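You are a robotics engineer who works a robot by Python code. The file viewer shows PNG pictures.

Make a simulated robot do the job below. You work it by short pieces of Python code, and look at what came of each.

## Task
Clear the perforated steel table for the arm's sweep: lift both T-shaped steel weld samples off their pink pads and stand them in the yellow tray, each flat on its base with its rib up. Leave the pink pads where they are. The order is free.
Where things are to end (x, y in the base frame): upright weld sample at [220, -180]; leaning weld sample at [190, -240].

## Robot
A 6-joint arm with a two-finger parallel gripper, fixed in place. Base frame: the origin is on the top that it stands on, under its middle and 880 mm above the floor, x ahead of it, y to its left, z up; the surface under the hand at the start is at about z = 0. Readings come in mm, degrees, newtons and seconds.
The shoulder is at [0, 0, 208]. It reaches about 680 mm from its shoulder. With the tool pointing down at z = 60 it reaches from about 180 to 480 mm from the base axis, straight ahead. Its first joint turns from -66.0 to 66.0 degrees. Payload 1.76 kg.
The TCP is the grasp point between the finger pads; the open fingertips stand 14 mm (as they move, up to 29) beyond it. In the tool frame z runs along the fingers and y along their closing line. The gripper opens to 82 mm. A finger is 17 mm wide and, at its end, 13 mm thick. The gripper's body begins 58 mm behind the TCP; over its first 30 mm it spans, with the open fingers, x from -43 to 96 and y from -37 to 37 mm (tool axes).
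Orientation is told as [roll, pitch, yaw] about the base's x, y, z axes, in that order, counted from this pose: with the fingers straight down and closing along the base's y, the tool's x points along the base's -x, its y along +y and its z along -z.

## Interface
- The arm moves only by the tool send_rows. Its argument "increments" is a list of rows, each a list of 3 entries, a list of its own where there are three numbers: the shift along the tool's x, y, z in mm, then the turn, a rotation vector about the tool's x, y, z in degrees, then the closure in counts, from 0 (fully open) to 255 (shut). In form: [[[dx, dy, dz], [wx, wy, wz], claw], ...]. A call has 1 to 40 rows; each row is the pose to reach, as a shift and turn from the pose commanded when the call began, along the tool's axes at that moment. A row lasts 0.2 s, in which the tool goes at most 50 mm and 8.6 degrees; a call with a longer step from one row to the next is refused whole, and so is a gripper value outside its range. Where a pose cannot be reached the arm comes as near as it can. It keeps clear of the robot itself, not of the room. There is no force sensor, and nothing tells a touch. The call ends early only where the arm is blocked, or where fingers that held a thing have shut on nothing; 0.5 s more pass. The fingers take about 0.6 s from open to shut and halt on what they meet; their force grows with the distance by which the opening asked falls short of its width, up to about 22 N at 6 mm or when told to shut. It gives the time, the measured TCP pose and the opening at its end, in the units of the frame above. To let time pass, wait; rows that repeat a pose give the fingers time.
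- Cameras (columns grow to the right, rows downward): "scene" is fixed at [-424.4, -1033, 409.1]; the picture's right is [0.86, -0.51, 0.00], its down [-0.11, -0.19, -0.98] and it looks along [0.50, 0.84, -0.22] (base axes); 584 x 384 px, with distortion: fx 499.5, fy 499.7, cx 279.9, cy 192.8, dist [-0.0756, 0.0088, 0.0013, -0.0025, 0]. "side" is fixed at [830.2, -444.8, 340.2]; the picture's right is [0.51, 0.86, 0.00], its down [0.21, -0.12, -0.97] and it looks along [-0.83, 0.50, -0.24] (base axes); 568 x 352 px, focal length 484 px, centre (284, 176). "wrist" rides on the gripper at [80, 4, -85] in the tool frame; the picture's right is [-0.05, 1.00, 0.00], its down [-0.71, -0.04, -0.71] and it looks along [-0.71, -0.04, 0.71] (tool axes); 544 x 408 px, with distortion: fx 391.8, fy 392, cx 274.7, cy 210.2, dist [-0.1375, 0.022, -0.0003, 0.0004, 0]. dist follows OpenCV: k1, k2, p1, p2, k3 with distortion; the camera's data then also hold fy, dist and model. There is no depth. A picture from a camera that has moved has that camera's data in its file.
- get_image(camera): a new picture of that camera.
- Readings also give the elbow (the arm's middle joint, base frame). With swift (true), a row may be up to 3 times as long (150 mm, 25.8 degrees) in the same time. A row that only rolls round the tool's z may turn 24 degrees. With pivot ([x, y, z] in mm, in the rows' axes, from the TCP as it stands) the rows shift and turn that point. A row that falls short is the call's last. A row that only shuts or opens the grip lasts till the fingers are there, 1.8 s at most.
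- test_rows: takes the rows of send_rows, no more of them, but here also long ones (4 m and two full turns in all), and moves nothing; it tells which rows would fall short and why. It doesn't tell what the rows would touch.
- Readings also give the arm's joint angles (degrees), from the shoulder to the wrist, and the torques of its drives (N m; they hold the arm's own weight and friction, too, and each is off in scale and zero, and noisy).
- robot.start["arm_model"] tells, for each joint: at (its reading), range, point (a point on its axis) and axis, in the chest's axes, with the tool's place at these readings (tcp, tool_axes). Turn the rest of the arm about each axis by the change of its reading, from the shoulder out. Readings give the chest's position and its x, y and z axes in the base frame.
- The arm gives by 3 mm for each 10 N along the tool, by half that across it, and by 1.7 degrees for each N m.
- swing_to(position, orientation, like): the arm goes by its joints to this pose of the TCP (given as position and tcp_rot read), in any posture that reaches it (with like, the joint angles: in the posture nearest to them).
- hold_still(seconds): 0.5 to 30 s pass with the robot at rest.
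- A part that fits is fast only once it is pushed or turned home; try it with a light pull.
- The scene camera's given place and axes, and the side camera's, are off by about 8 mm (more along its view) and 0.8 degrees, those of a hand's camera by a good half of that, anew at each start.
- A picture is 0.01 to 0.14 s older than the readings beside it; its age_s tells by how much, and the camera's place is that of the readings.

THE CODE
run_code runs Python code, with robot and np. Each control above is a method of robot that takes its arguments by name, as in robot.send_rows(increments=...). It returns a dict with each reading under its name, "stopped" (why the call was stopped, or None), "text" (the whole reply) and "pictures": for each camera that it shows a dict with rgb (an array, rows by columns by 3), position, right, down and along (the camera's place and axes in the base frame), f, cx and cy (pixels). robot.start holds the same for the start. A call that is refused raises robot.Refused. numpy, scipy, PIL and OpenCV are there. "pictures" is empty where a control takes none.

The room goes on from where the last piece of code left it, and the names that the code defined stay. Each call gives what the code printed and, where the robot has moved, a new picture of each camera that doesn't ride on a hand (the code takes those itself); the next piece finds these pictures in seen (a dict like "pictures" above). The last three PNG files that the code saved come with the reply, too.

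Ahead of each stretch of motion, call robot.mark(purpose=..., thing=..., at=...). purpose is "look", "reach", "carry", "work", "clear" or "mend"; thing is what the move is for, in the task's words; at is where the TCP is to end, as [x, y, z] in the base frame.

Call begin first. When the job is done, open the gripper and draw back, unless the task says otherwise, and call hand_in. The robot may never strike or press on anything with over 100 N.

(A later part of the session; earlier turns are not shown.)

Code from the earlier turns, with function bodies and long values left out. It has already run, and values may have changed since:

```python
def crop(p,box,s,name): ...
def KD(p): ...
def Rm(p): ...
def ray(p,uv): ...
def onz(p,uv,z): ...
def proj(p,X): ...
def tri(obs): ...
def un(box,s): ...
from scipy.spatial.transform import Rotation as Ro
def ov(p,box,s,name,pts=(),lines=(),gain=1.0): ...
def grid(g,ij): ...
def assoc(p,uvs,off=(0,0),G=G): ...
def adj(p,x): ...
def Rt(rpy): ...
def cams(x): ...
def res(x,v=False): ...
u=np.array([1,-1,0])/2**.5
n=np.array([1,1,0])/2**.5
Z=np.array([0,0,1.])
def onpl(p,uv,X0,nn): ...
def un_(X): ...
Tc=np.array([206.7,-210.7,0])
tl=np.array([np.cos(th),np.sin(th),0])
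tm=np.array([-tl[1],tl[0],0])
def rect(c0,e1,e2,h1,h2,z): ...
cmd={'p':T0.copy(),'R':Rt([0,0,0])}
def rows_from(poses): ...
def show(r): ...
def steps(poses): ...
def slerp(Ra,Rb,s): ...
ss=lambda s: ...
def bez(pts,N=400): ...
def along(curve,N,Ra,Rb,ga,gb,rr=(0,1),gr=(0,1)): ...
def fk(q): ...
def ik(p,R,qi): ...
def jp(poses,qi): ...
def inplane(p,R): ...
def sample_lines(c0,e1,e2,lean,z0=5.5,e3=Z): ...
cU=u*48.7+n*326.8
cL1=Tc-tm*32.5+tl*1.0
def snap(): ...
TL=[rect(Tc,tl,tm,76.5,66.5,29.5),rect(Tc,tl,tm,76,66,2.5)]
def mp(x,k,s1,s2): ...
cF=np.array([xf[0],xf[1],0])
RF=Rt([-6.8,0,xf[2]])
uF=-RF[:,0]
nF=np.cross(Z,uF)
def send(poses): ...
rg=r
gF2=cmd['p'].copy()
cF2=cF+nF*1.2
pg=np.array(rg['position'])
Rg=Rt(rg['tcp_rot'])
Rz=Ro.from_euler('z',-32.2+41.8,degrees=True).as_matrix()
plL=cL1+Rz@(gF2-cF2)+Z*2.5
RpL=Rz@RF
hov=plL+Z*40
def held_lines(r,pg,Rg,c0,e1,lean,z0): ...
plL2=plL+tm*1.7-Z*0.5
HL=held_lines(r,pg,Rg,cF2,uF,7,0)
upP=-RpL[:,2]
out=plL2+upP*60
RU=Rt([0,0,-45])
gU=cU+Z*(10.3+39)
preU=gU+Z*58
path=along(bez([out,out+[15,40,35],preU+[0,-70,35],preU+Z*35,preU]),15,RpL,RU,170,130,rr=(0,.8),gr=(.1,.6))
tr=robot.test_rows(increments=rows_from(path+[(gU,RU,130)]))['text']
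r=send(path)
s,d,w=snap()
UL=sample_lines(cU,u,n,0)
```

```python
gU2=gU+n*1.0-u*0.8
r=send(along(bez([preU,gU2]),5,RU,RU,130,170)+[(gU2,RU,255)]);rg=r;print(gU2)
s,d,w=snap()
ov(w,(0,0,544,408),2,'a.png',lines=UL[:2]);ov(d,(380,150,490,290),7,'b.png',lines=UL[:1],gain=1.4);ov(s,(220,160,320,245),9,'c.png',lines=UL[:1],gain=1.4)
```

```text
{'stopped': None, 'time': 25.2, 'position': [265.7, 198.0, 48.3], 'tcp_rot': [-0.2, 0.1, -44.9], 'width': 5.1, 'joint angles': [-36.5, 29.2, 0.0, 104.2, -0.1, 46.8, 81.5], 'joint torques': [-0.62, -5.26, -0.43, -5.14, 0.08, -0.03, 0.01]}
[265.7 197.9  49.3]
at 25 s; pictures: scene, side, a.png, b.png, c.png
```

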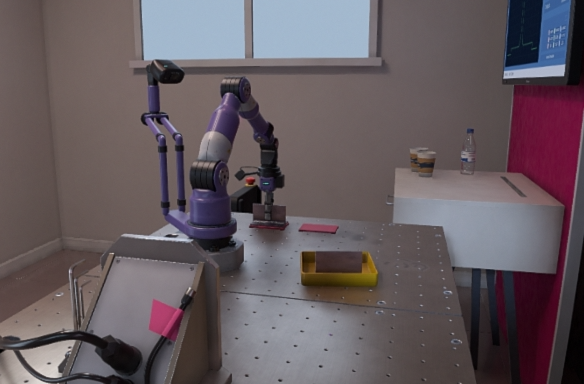

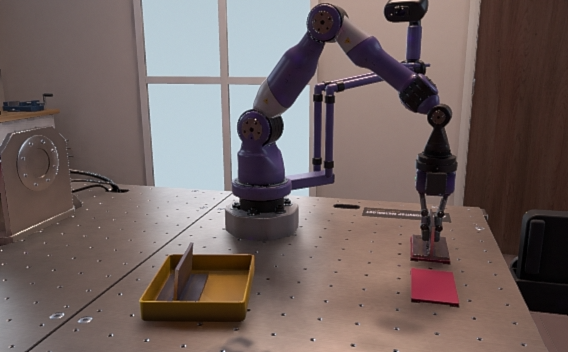

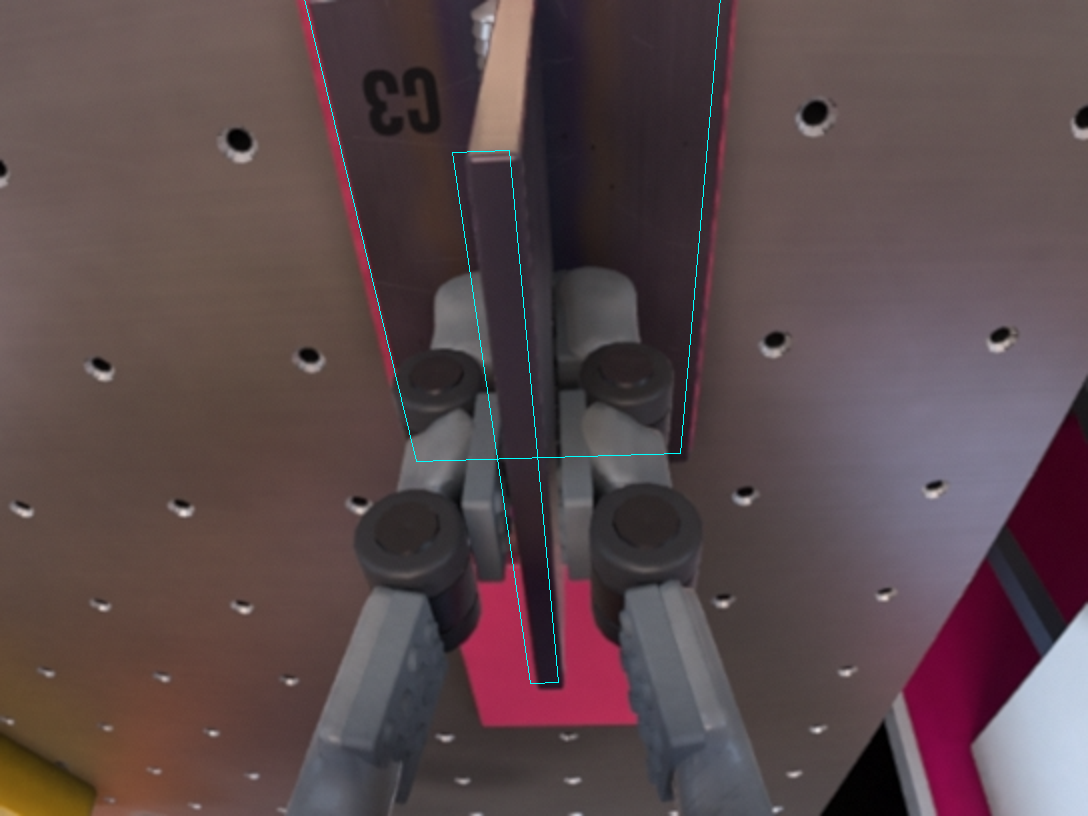

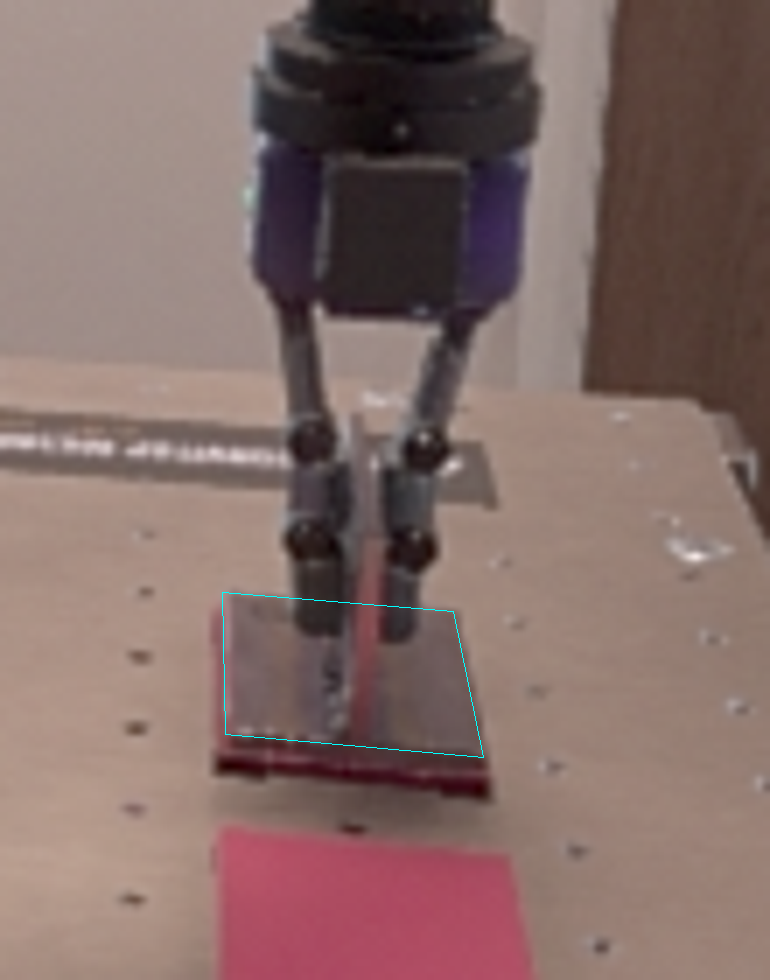

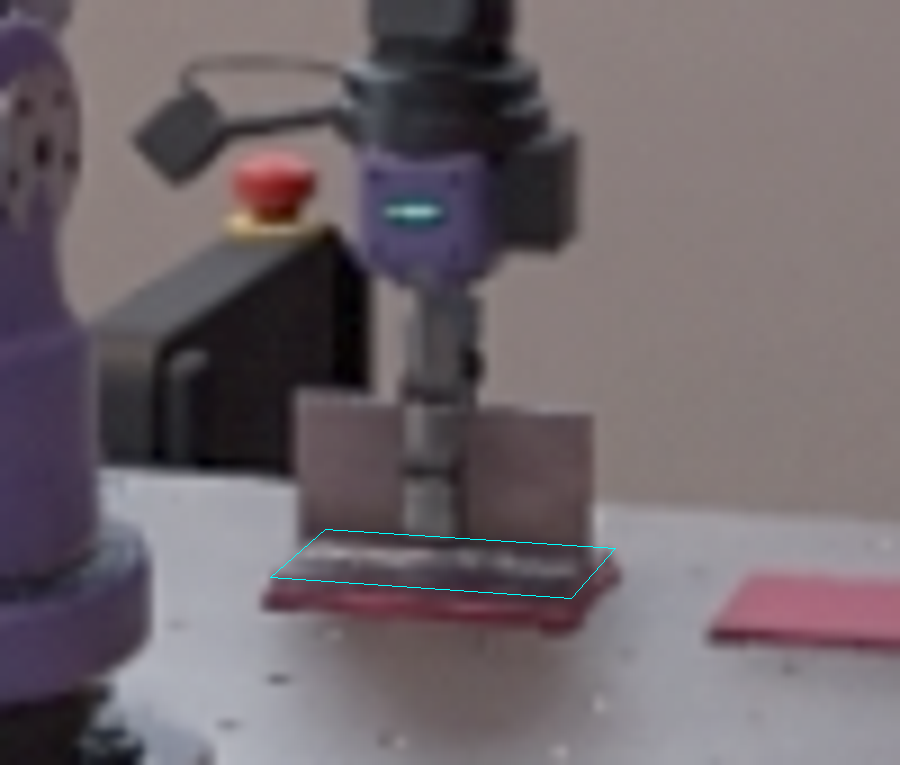

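```python
pg=np.array(rg['position']);Rg=Rt(rg['tcp_rot']);cU2=cU+n*1.0
Rz=Ro.from_euler('z',12.8,degrees=True).as_matrix();cU1=Tc+tm*32.8-tl*4
plU=cU1+Rz@(gU2-cU2)-Z*3.0;RpU=Rz@RU;hov=plU+Z*41
path=along(bez([gU2,gU2+Z*42,gU2+[-3,-25,42],hov+[20,170,14],hov+[3,20,14],hov]),30,RU,RpU,255,255,rr=(0.05,.8))
steps(path);print([np.round([(q[0]-Tc)@tm,q[0][2]-44]).tolist() for q in path]);tr=robot.test_rows(increments=rows_from(path+[(plU,RpU,255)]))['text'];print(tr)
assert 'every row' in tr
robot.mark(purpose='carry',thing='upright weld sample',at=plU.tolist())
r=send(path);print(hov)
s,d,w=snap();HU=held_lines(r,pg,Rg,cU2,u,0,5.5)
print([np.array([(q-Tc)@tl,(q-Tc)@tm,q[2]]) for q in HU[0][:4]])
ov(w,(0,0,544,408),2,'a.png',lines=HU[:2]+TL[:1]+HL[:1]);ov(s,(290,210,390,295),10,'b.png',lines=HU[:2],gain=1.4);ov(d,(125,200,275,335),7,'c.png',lines=HU[:2]+TL[:1],gain=1.4)
```

```text
[ 1.3  3.8  6.1  8.2 10.2 12.  13.6 15.1 16.3 17.4 18.3 19.  19.5 19.9
 20.1 20.1 19.9 19.5 19.  18.3 17.4 16.3 15.1 13.6 12.  10.2  8.3  6.1
  3.8  1.3] [0.  0.  0.  0.  0.4 0.5 0.6 0.6 0.7 0.7 0.8 0.8 0.8 0.8 0.9 0.9 0.8 0.8
 0.8 0.8 0.7 0.3 0.  0.  0.  0.  0.  0.  0.  0. ]
[[377.0, 7.0], [377.0, 10.0], [376.0, 16.0], [373.0, 24.0], [366.0, 31.0], [356.0, 36.0], [345.0, 40.0], [331.0, 43.0], [317.0, 45.0], [301.0, 47.0], [284.0, 48.0], [267.0, 49.0], [250.0, 51.0], [232.0, 51.0], [214.0, 52.0], [195.0, 53.0], [177.0, 53.0], [160.0, 53.0], [143.0, 53.0], [126.0, 53.0], [110.0, 53.0], [96.0, 52.0], [82.0, 52.0], [70.0, 51.0], [59.0, 50.0], [50.0, 48.0], [42.0, 47.0], [37.0, 45.0], [34.0, 44.0], [33.0, 43.0]]
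every row is in reach
{'stopped': None, 'time': 31.5, 'position': [219.6, -180.8, 87.5], 'tcp_rot': [-0.1, 0.0, -32.3], 'width': 5.1, 'joint angles': [39.2, 13.9, 0.0, 116.7, 0.2, 49.4, -6.9], 'joint torques': [-0.51, -5.44, -0.56, -5.97, 0.14, -0.01, 0.01]}
[ 220.1 -180.4   87.3]
[array([46. , 62. , 49.8]), array([45.8,  2. , 49.7]), array([-54.2,   2.3,  49.6]), array([-54. ,  62.3,  49.7])]
at 32 s; pictures: scene, side, a.png, b.png, c.png
```

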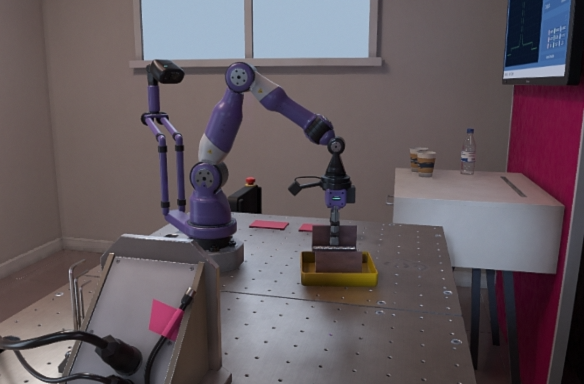

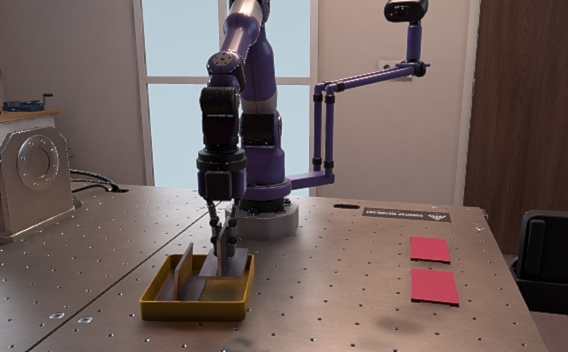

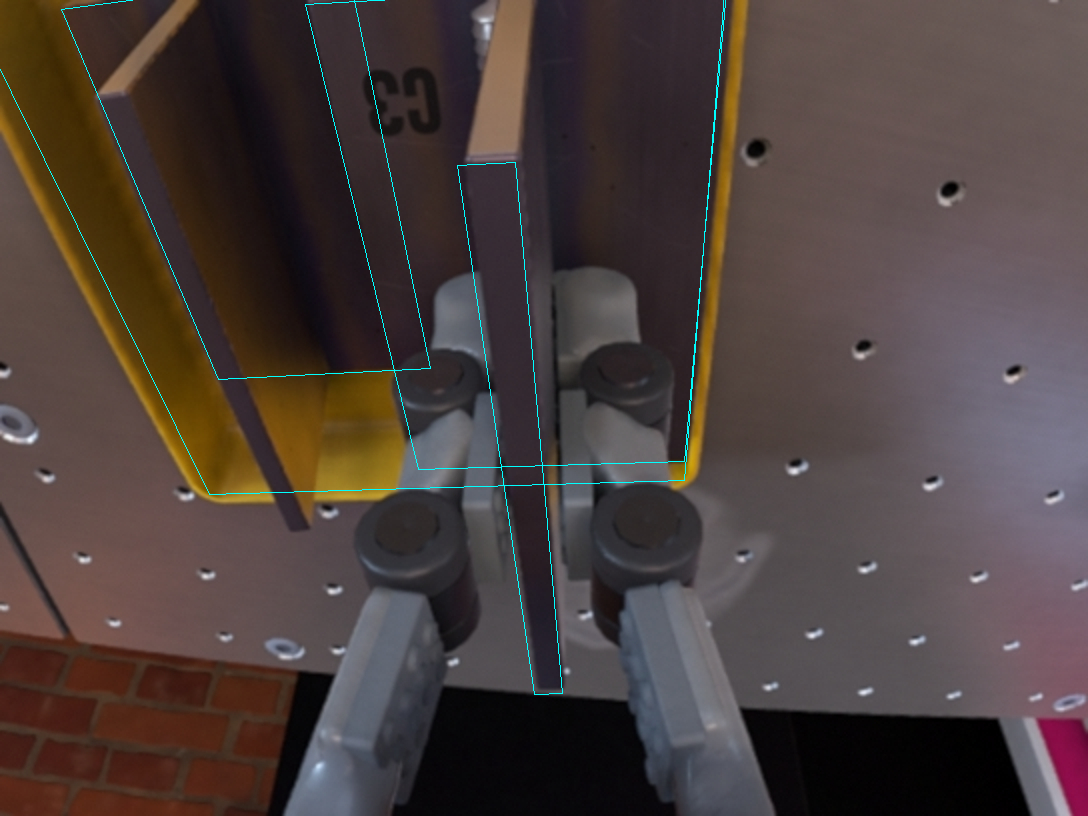

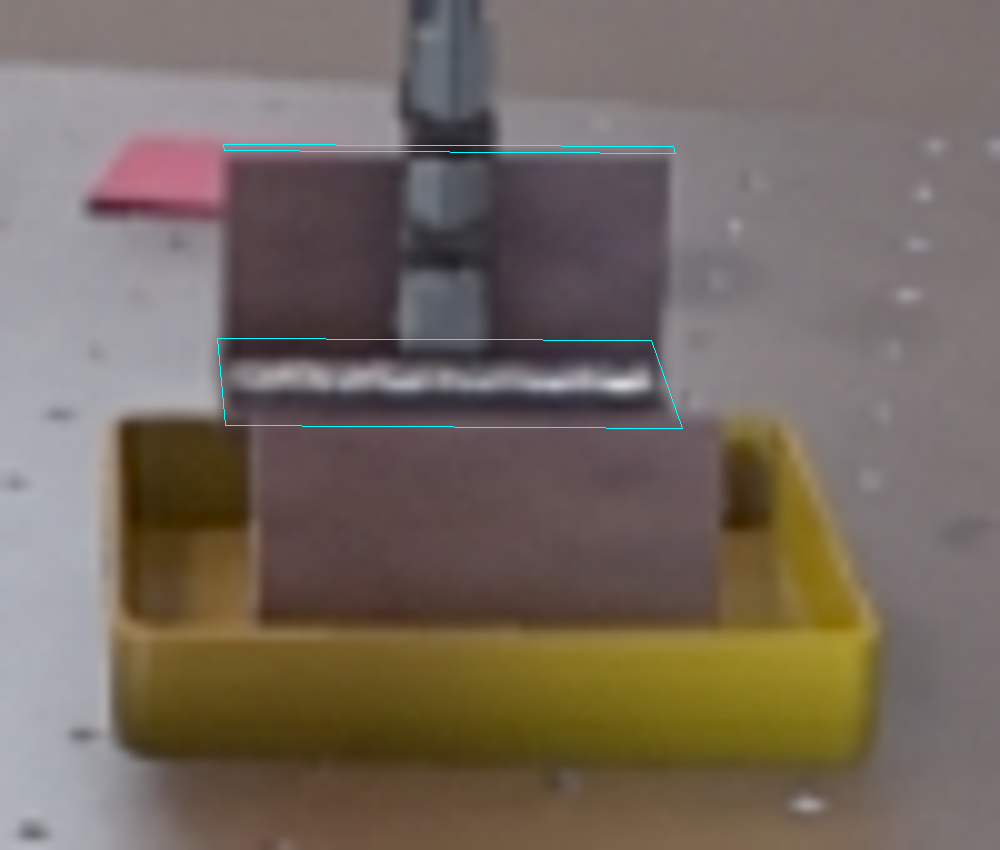

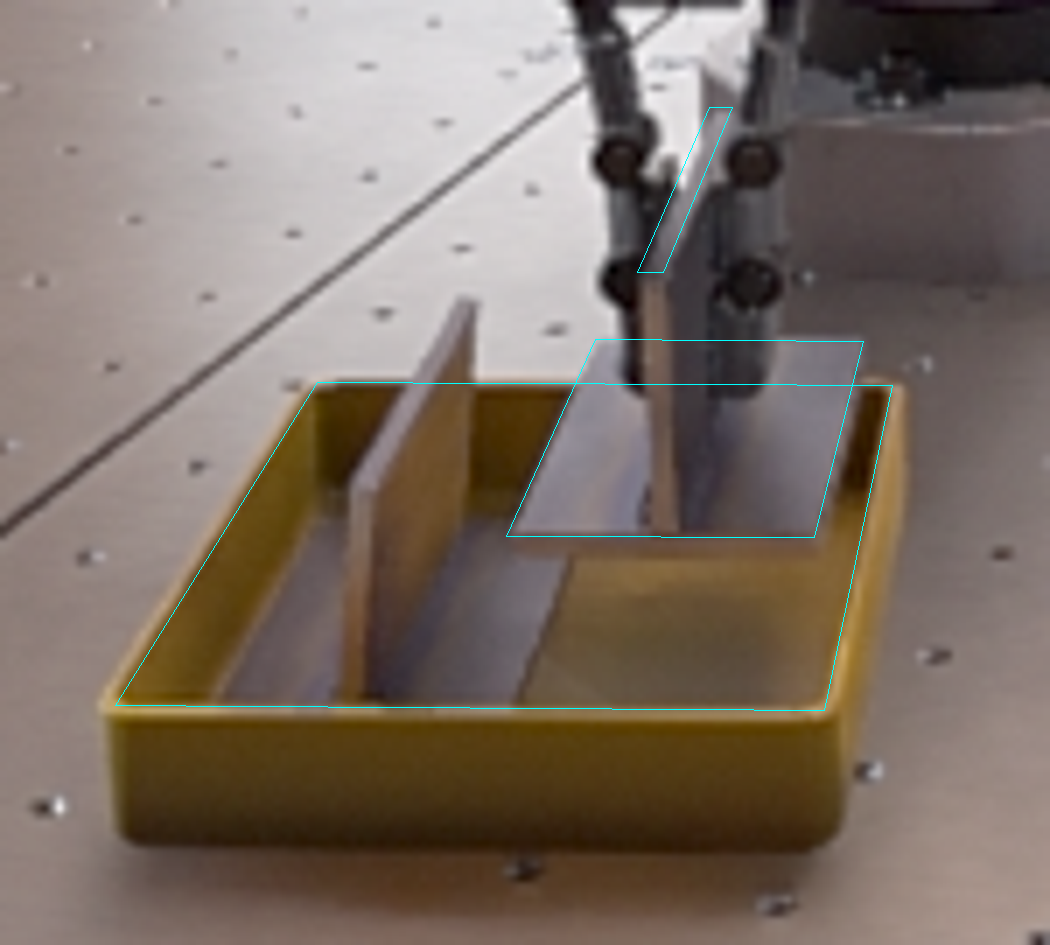

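```python
plU2=hov-Z*42
r=send(along(bez([hov,plU2]),8,RpU,RpU,255,255));print(plU2)
s,d,w=snap();HU=held_lines(r,pg,Rg,cU2,u,0,5.5)
print([np.array([(q-Tc)@tl,(q-Tc)@tm,q[2]]) for q in HU[0][:4]])
ov(w,(0,0,544,408),2,'a.png',gain=1.3);ov(d,(125,200,275,335),7,'c.png',gain=1.4)
```

```text
{'stopped': None, 'time': 33.4, 'position': [219.9, -180.9, 47.0], 'tcp_rot': [-0.1, -0.1, -32.3], 'width': 5.1, 'joint angles': [39.4, 20.5, 0.0, 119.1, 0.1, 40.4, -7.1], 'joint torques': [-0.21, -5.01, -0.4, -4.75, 0.26, -0.11, -0.06]}
[ 220.1 -180.4   45.3]
[array([46.4, 62.1,  9.4]), array([46.1,  2.1,  9.3]), array([-53.9,   2.4,   9. ]), array([-53.6,  62.4,   9.1])]
at 33 s; pictures: scene, side, a.png, c.png
```

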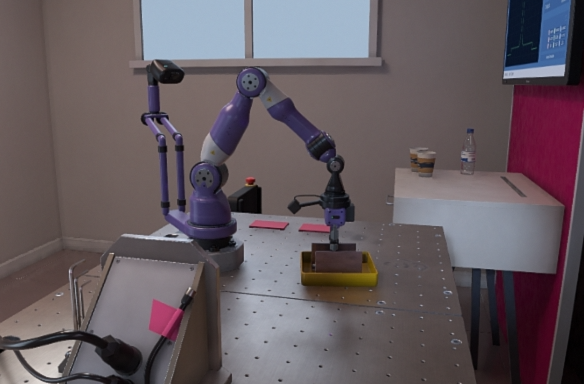

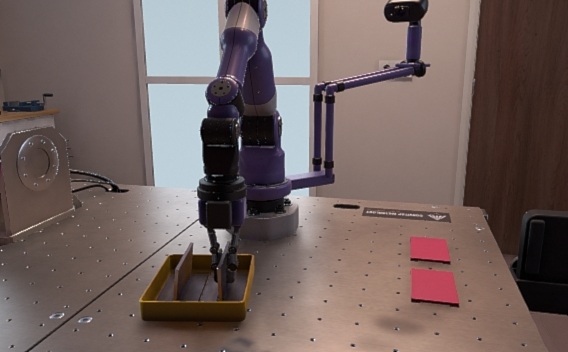

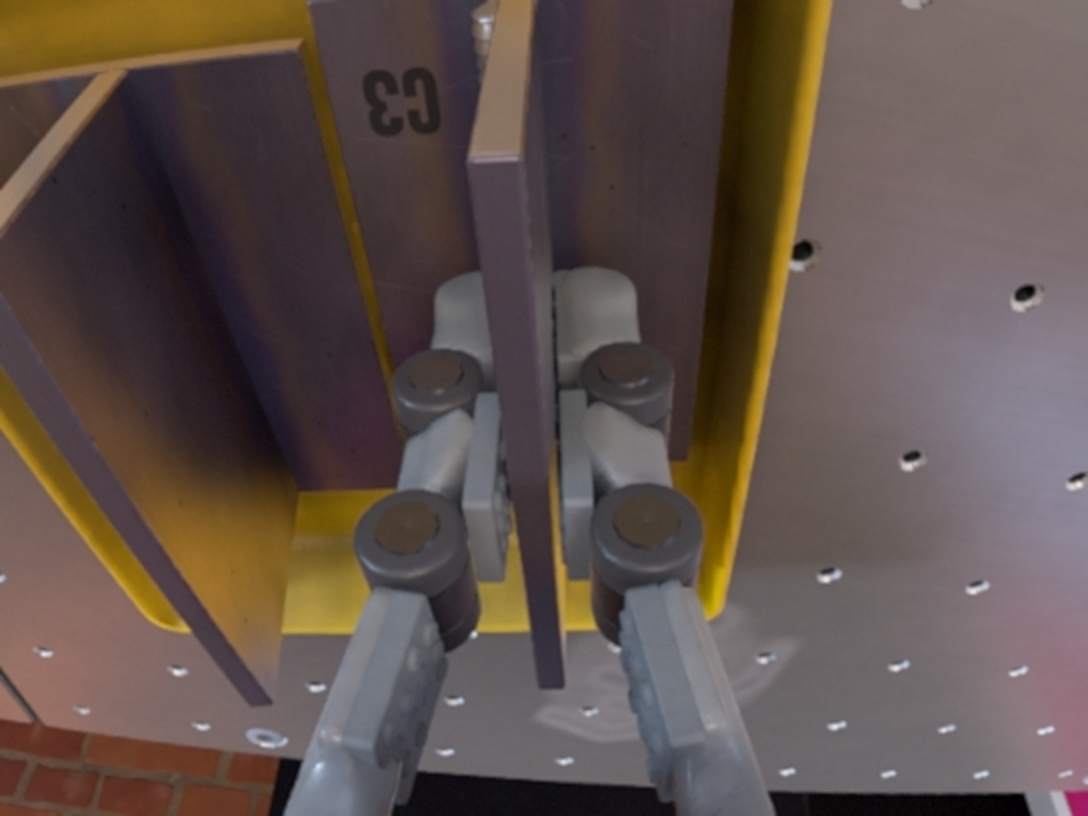

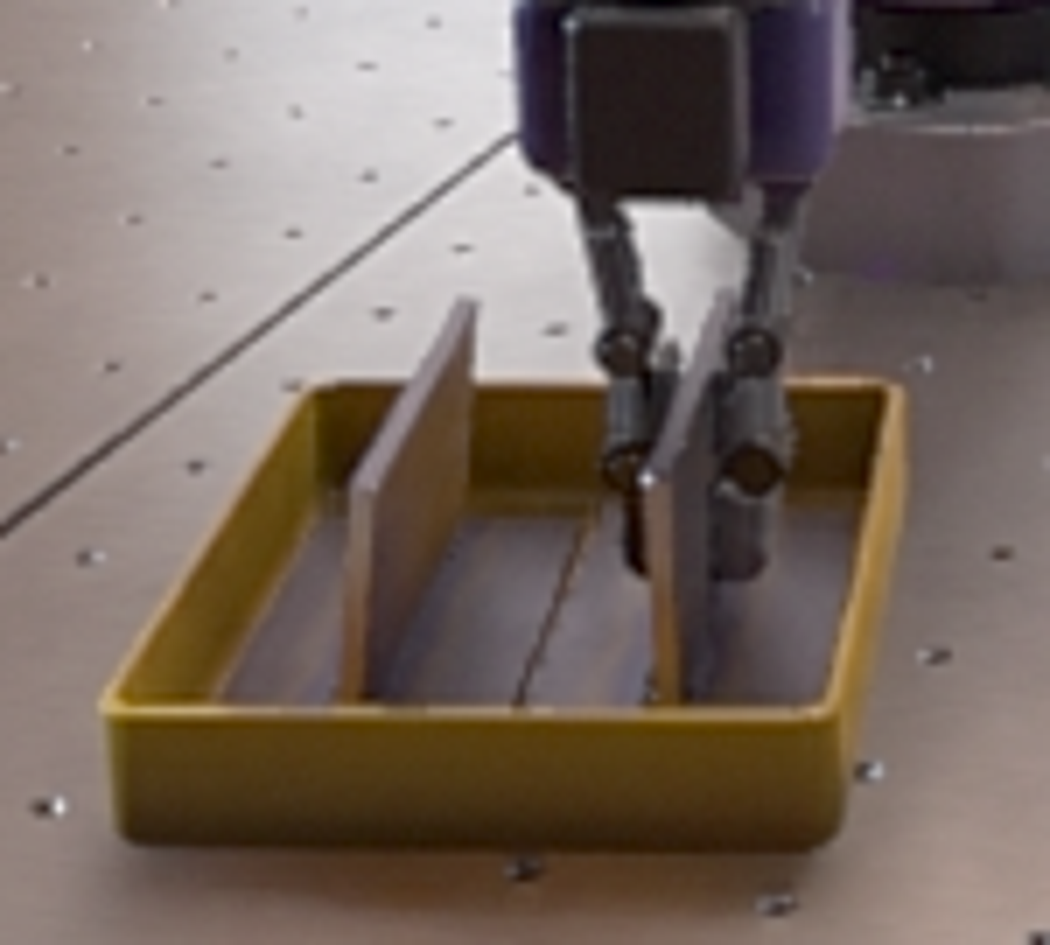

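```python
end=plU2+Z*150
robot.mark(purpose='clear',thing='upright weld sample',at=end.tolist())
r=send([(plU2,RpU,175)]+along(bez([plU2,end]),7,RpU,RpU,175,0,gr=(.42,.95)))
s,d,w=snap()
ov(s,(235,190,395,300),7,'a.png',gain=1.3);ov(d,(125,200,275,335),7,'b.png',lines=HU[:2]+HL[:2]+TL[:1],gain=1.4);crop(d,(385,195,485,320),8,'c.png')
print('upright',np.mean(HU[0][:4],0),'leaning',np.mean(HL[0][:4],0))
```

```text
{'stopped': None, 'time': 36.1, 'position': [218.6, -181.3, 195.4], 'tcp_rot': [-0.1, -0.3, -32.4], 'width': 81.8, 'joint angles': [39.5, 3.2, 0.0, 103.2, 0.4, 73.4, -7.5], 'joint torques': [-0.58, -4.06, -0.51, -5.73, 0.06, -0.02, -0.01]}
upright [ 220.7 -181.4    9.2] leaning [ 191.3 -237.5    9. ]
at 36 s; pictures: scene, side, a.png, b.png, c.png
```

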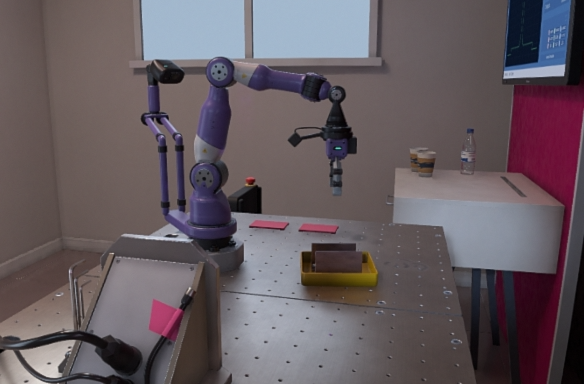

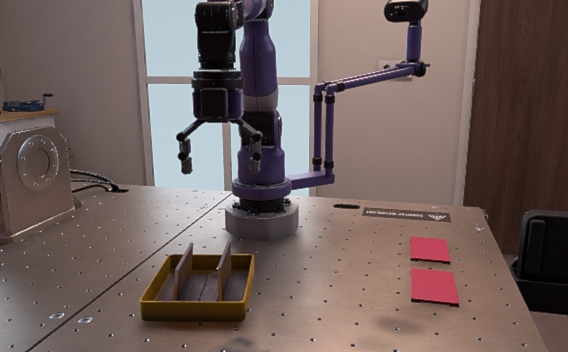

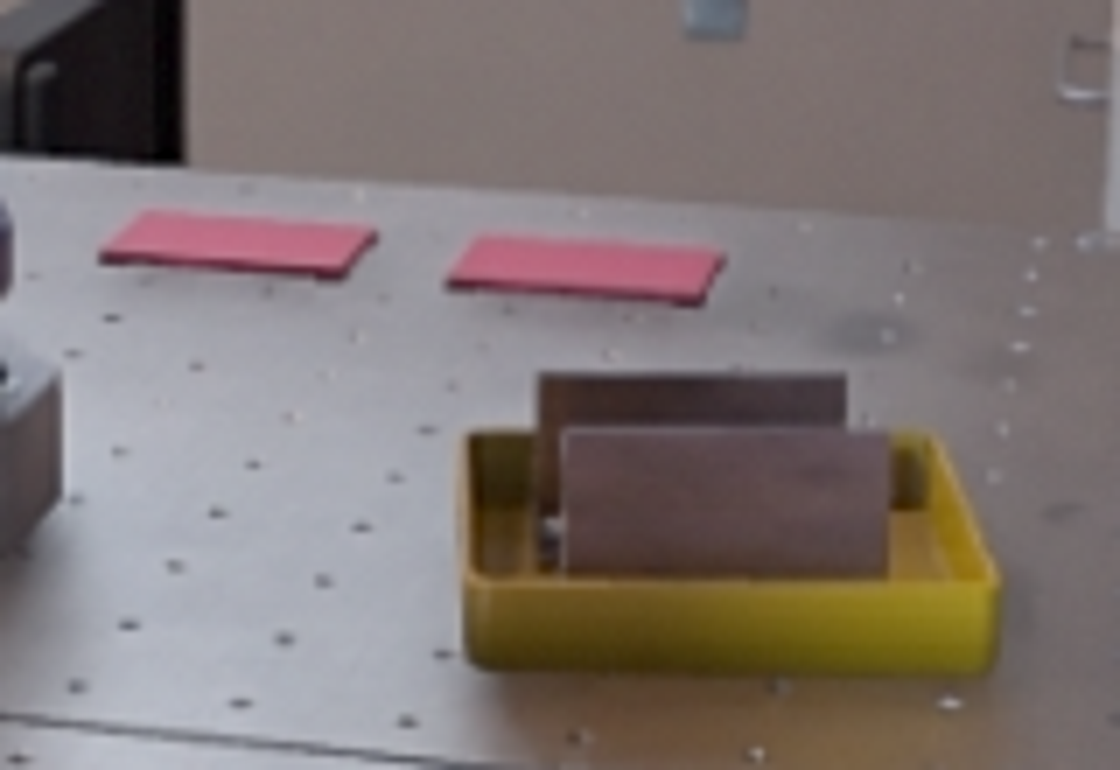

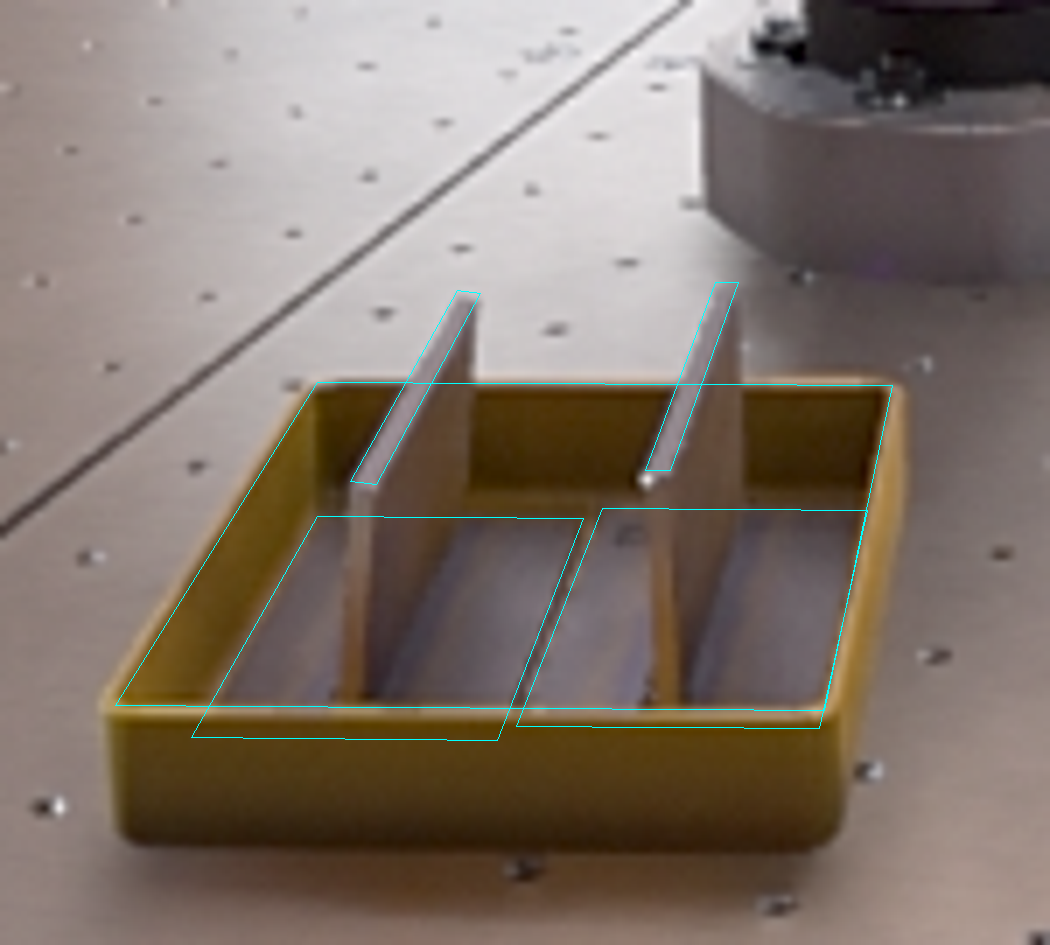

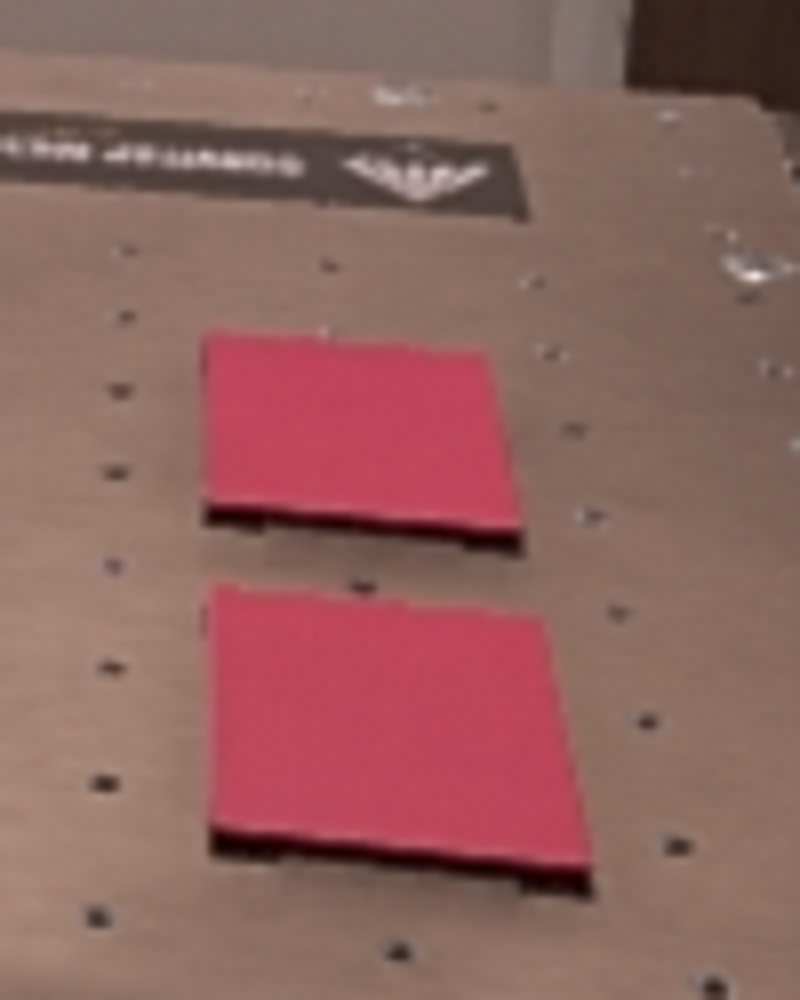

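Request:
hand_in()

```text
Handed in.
```

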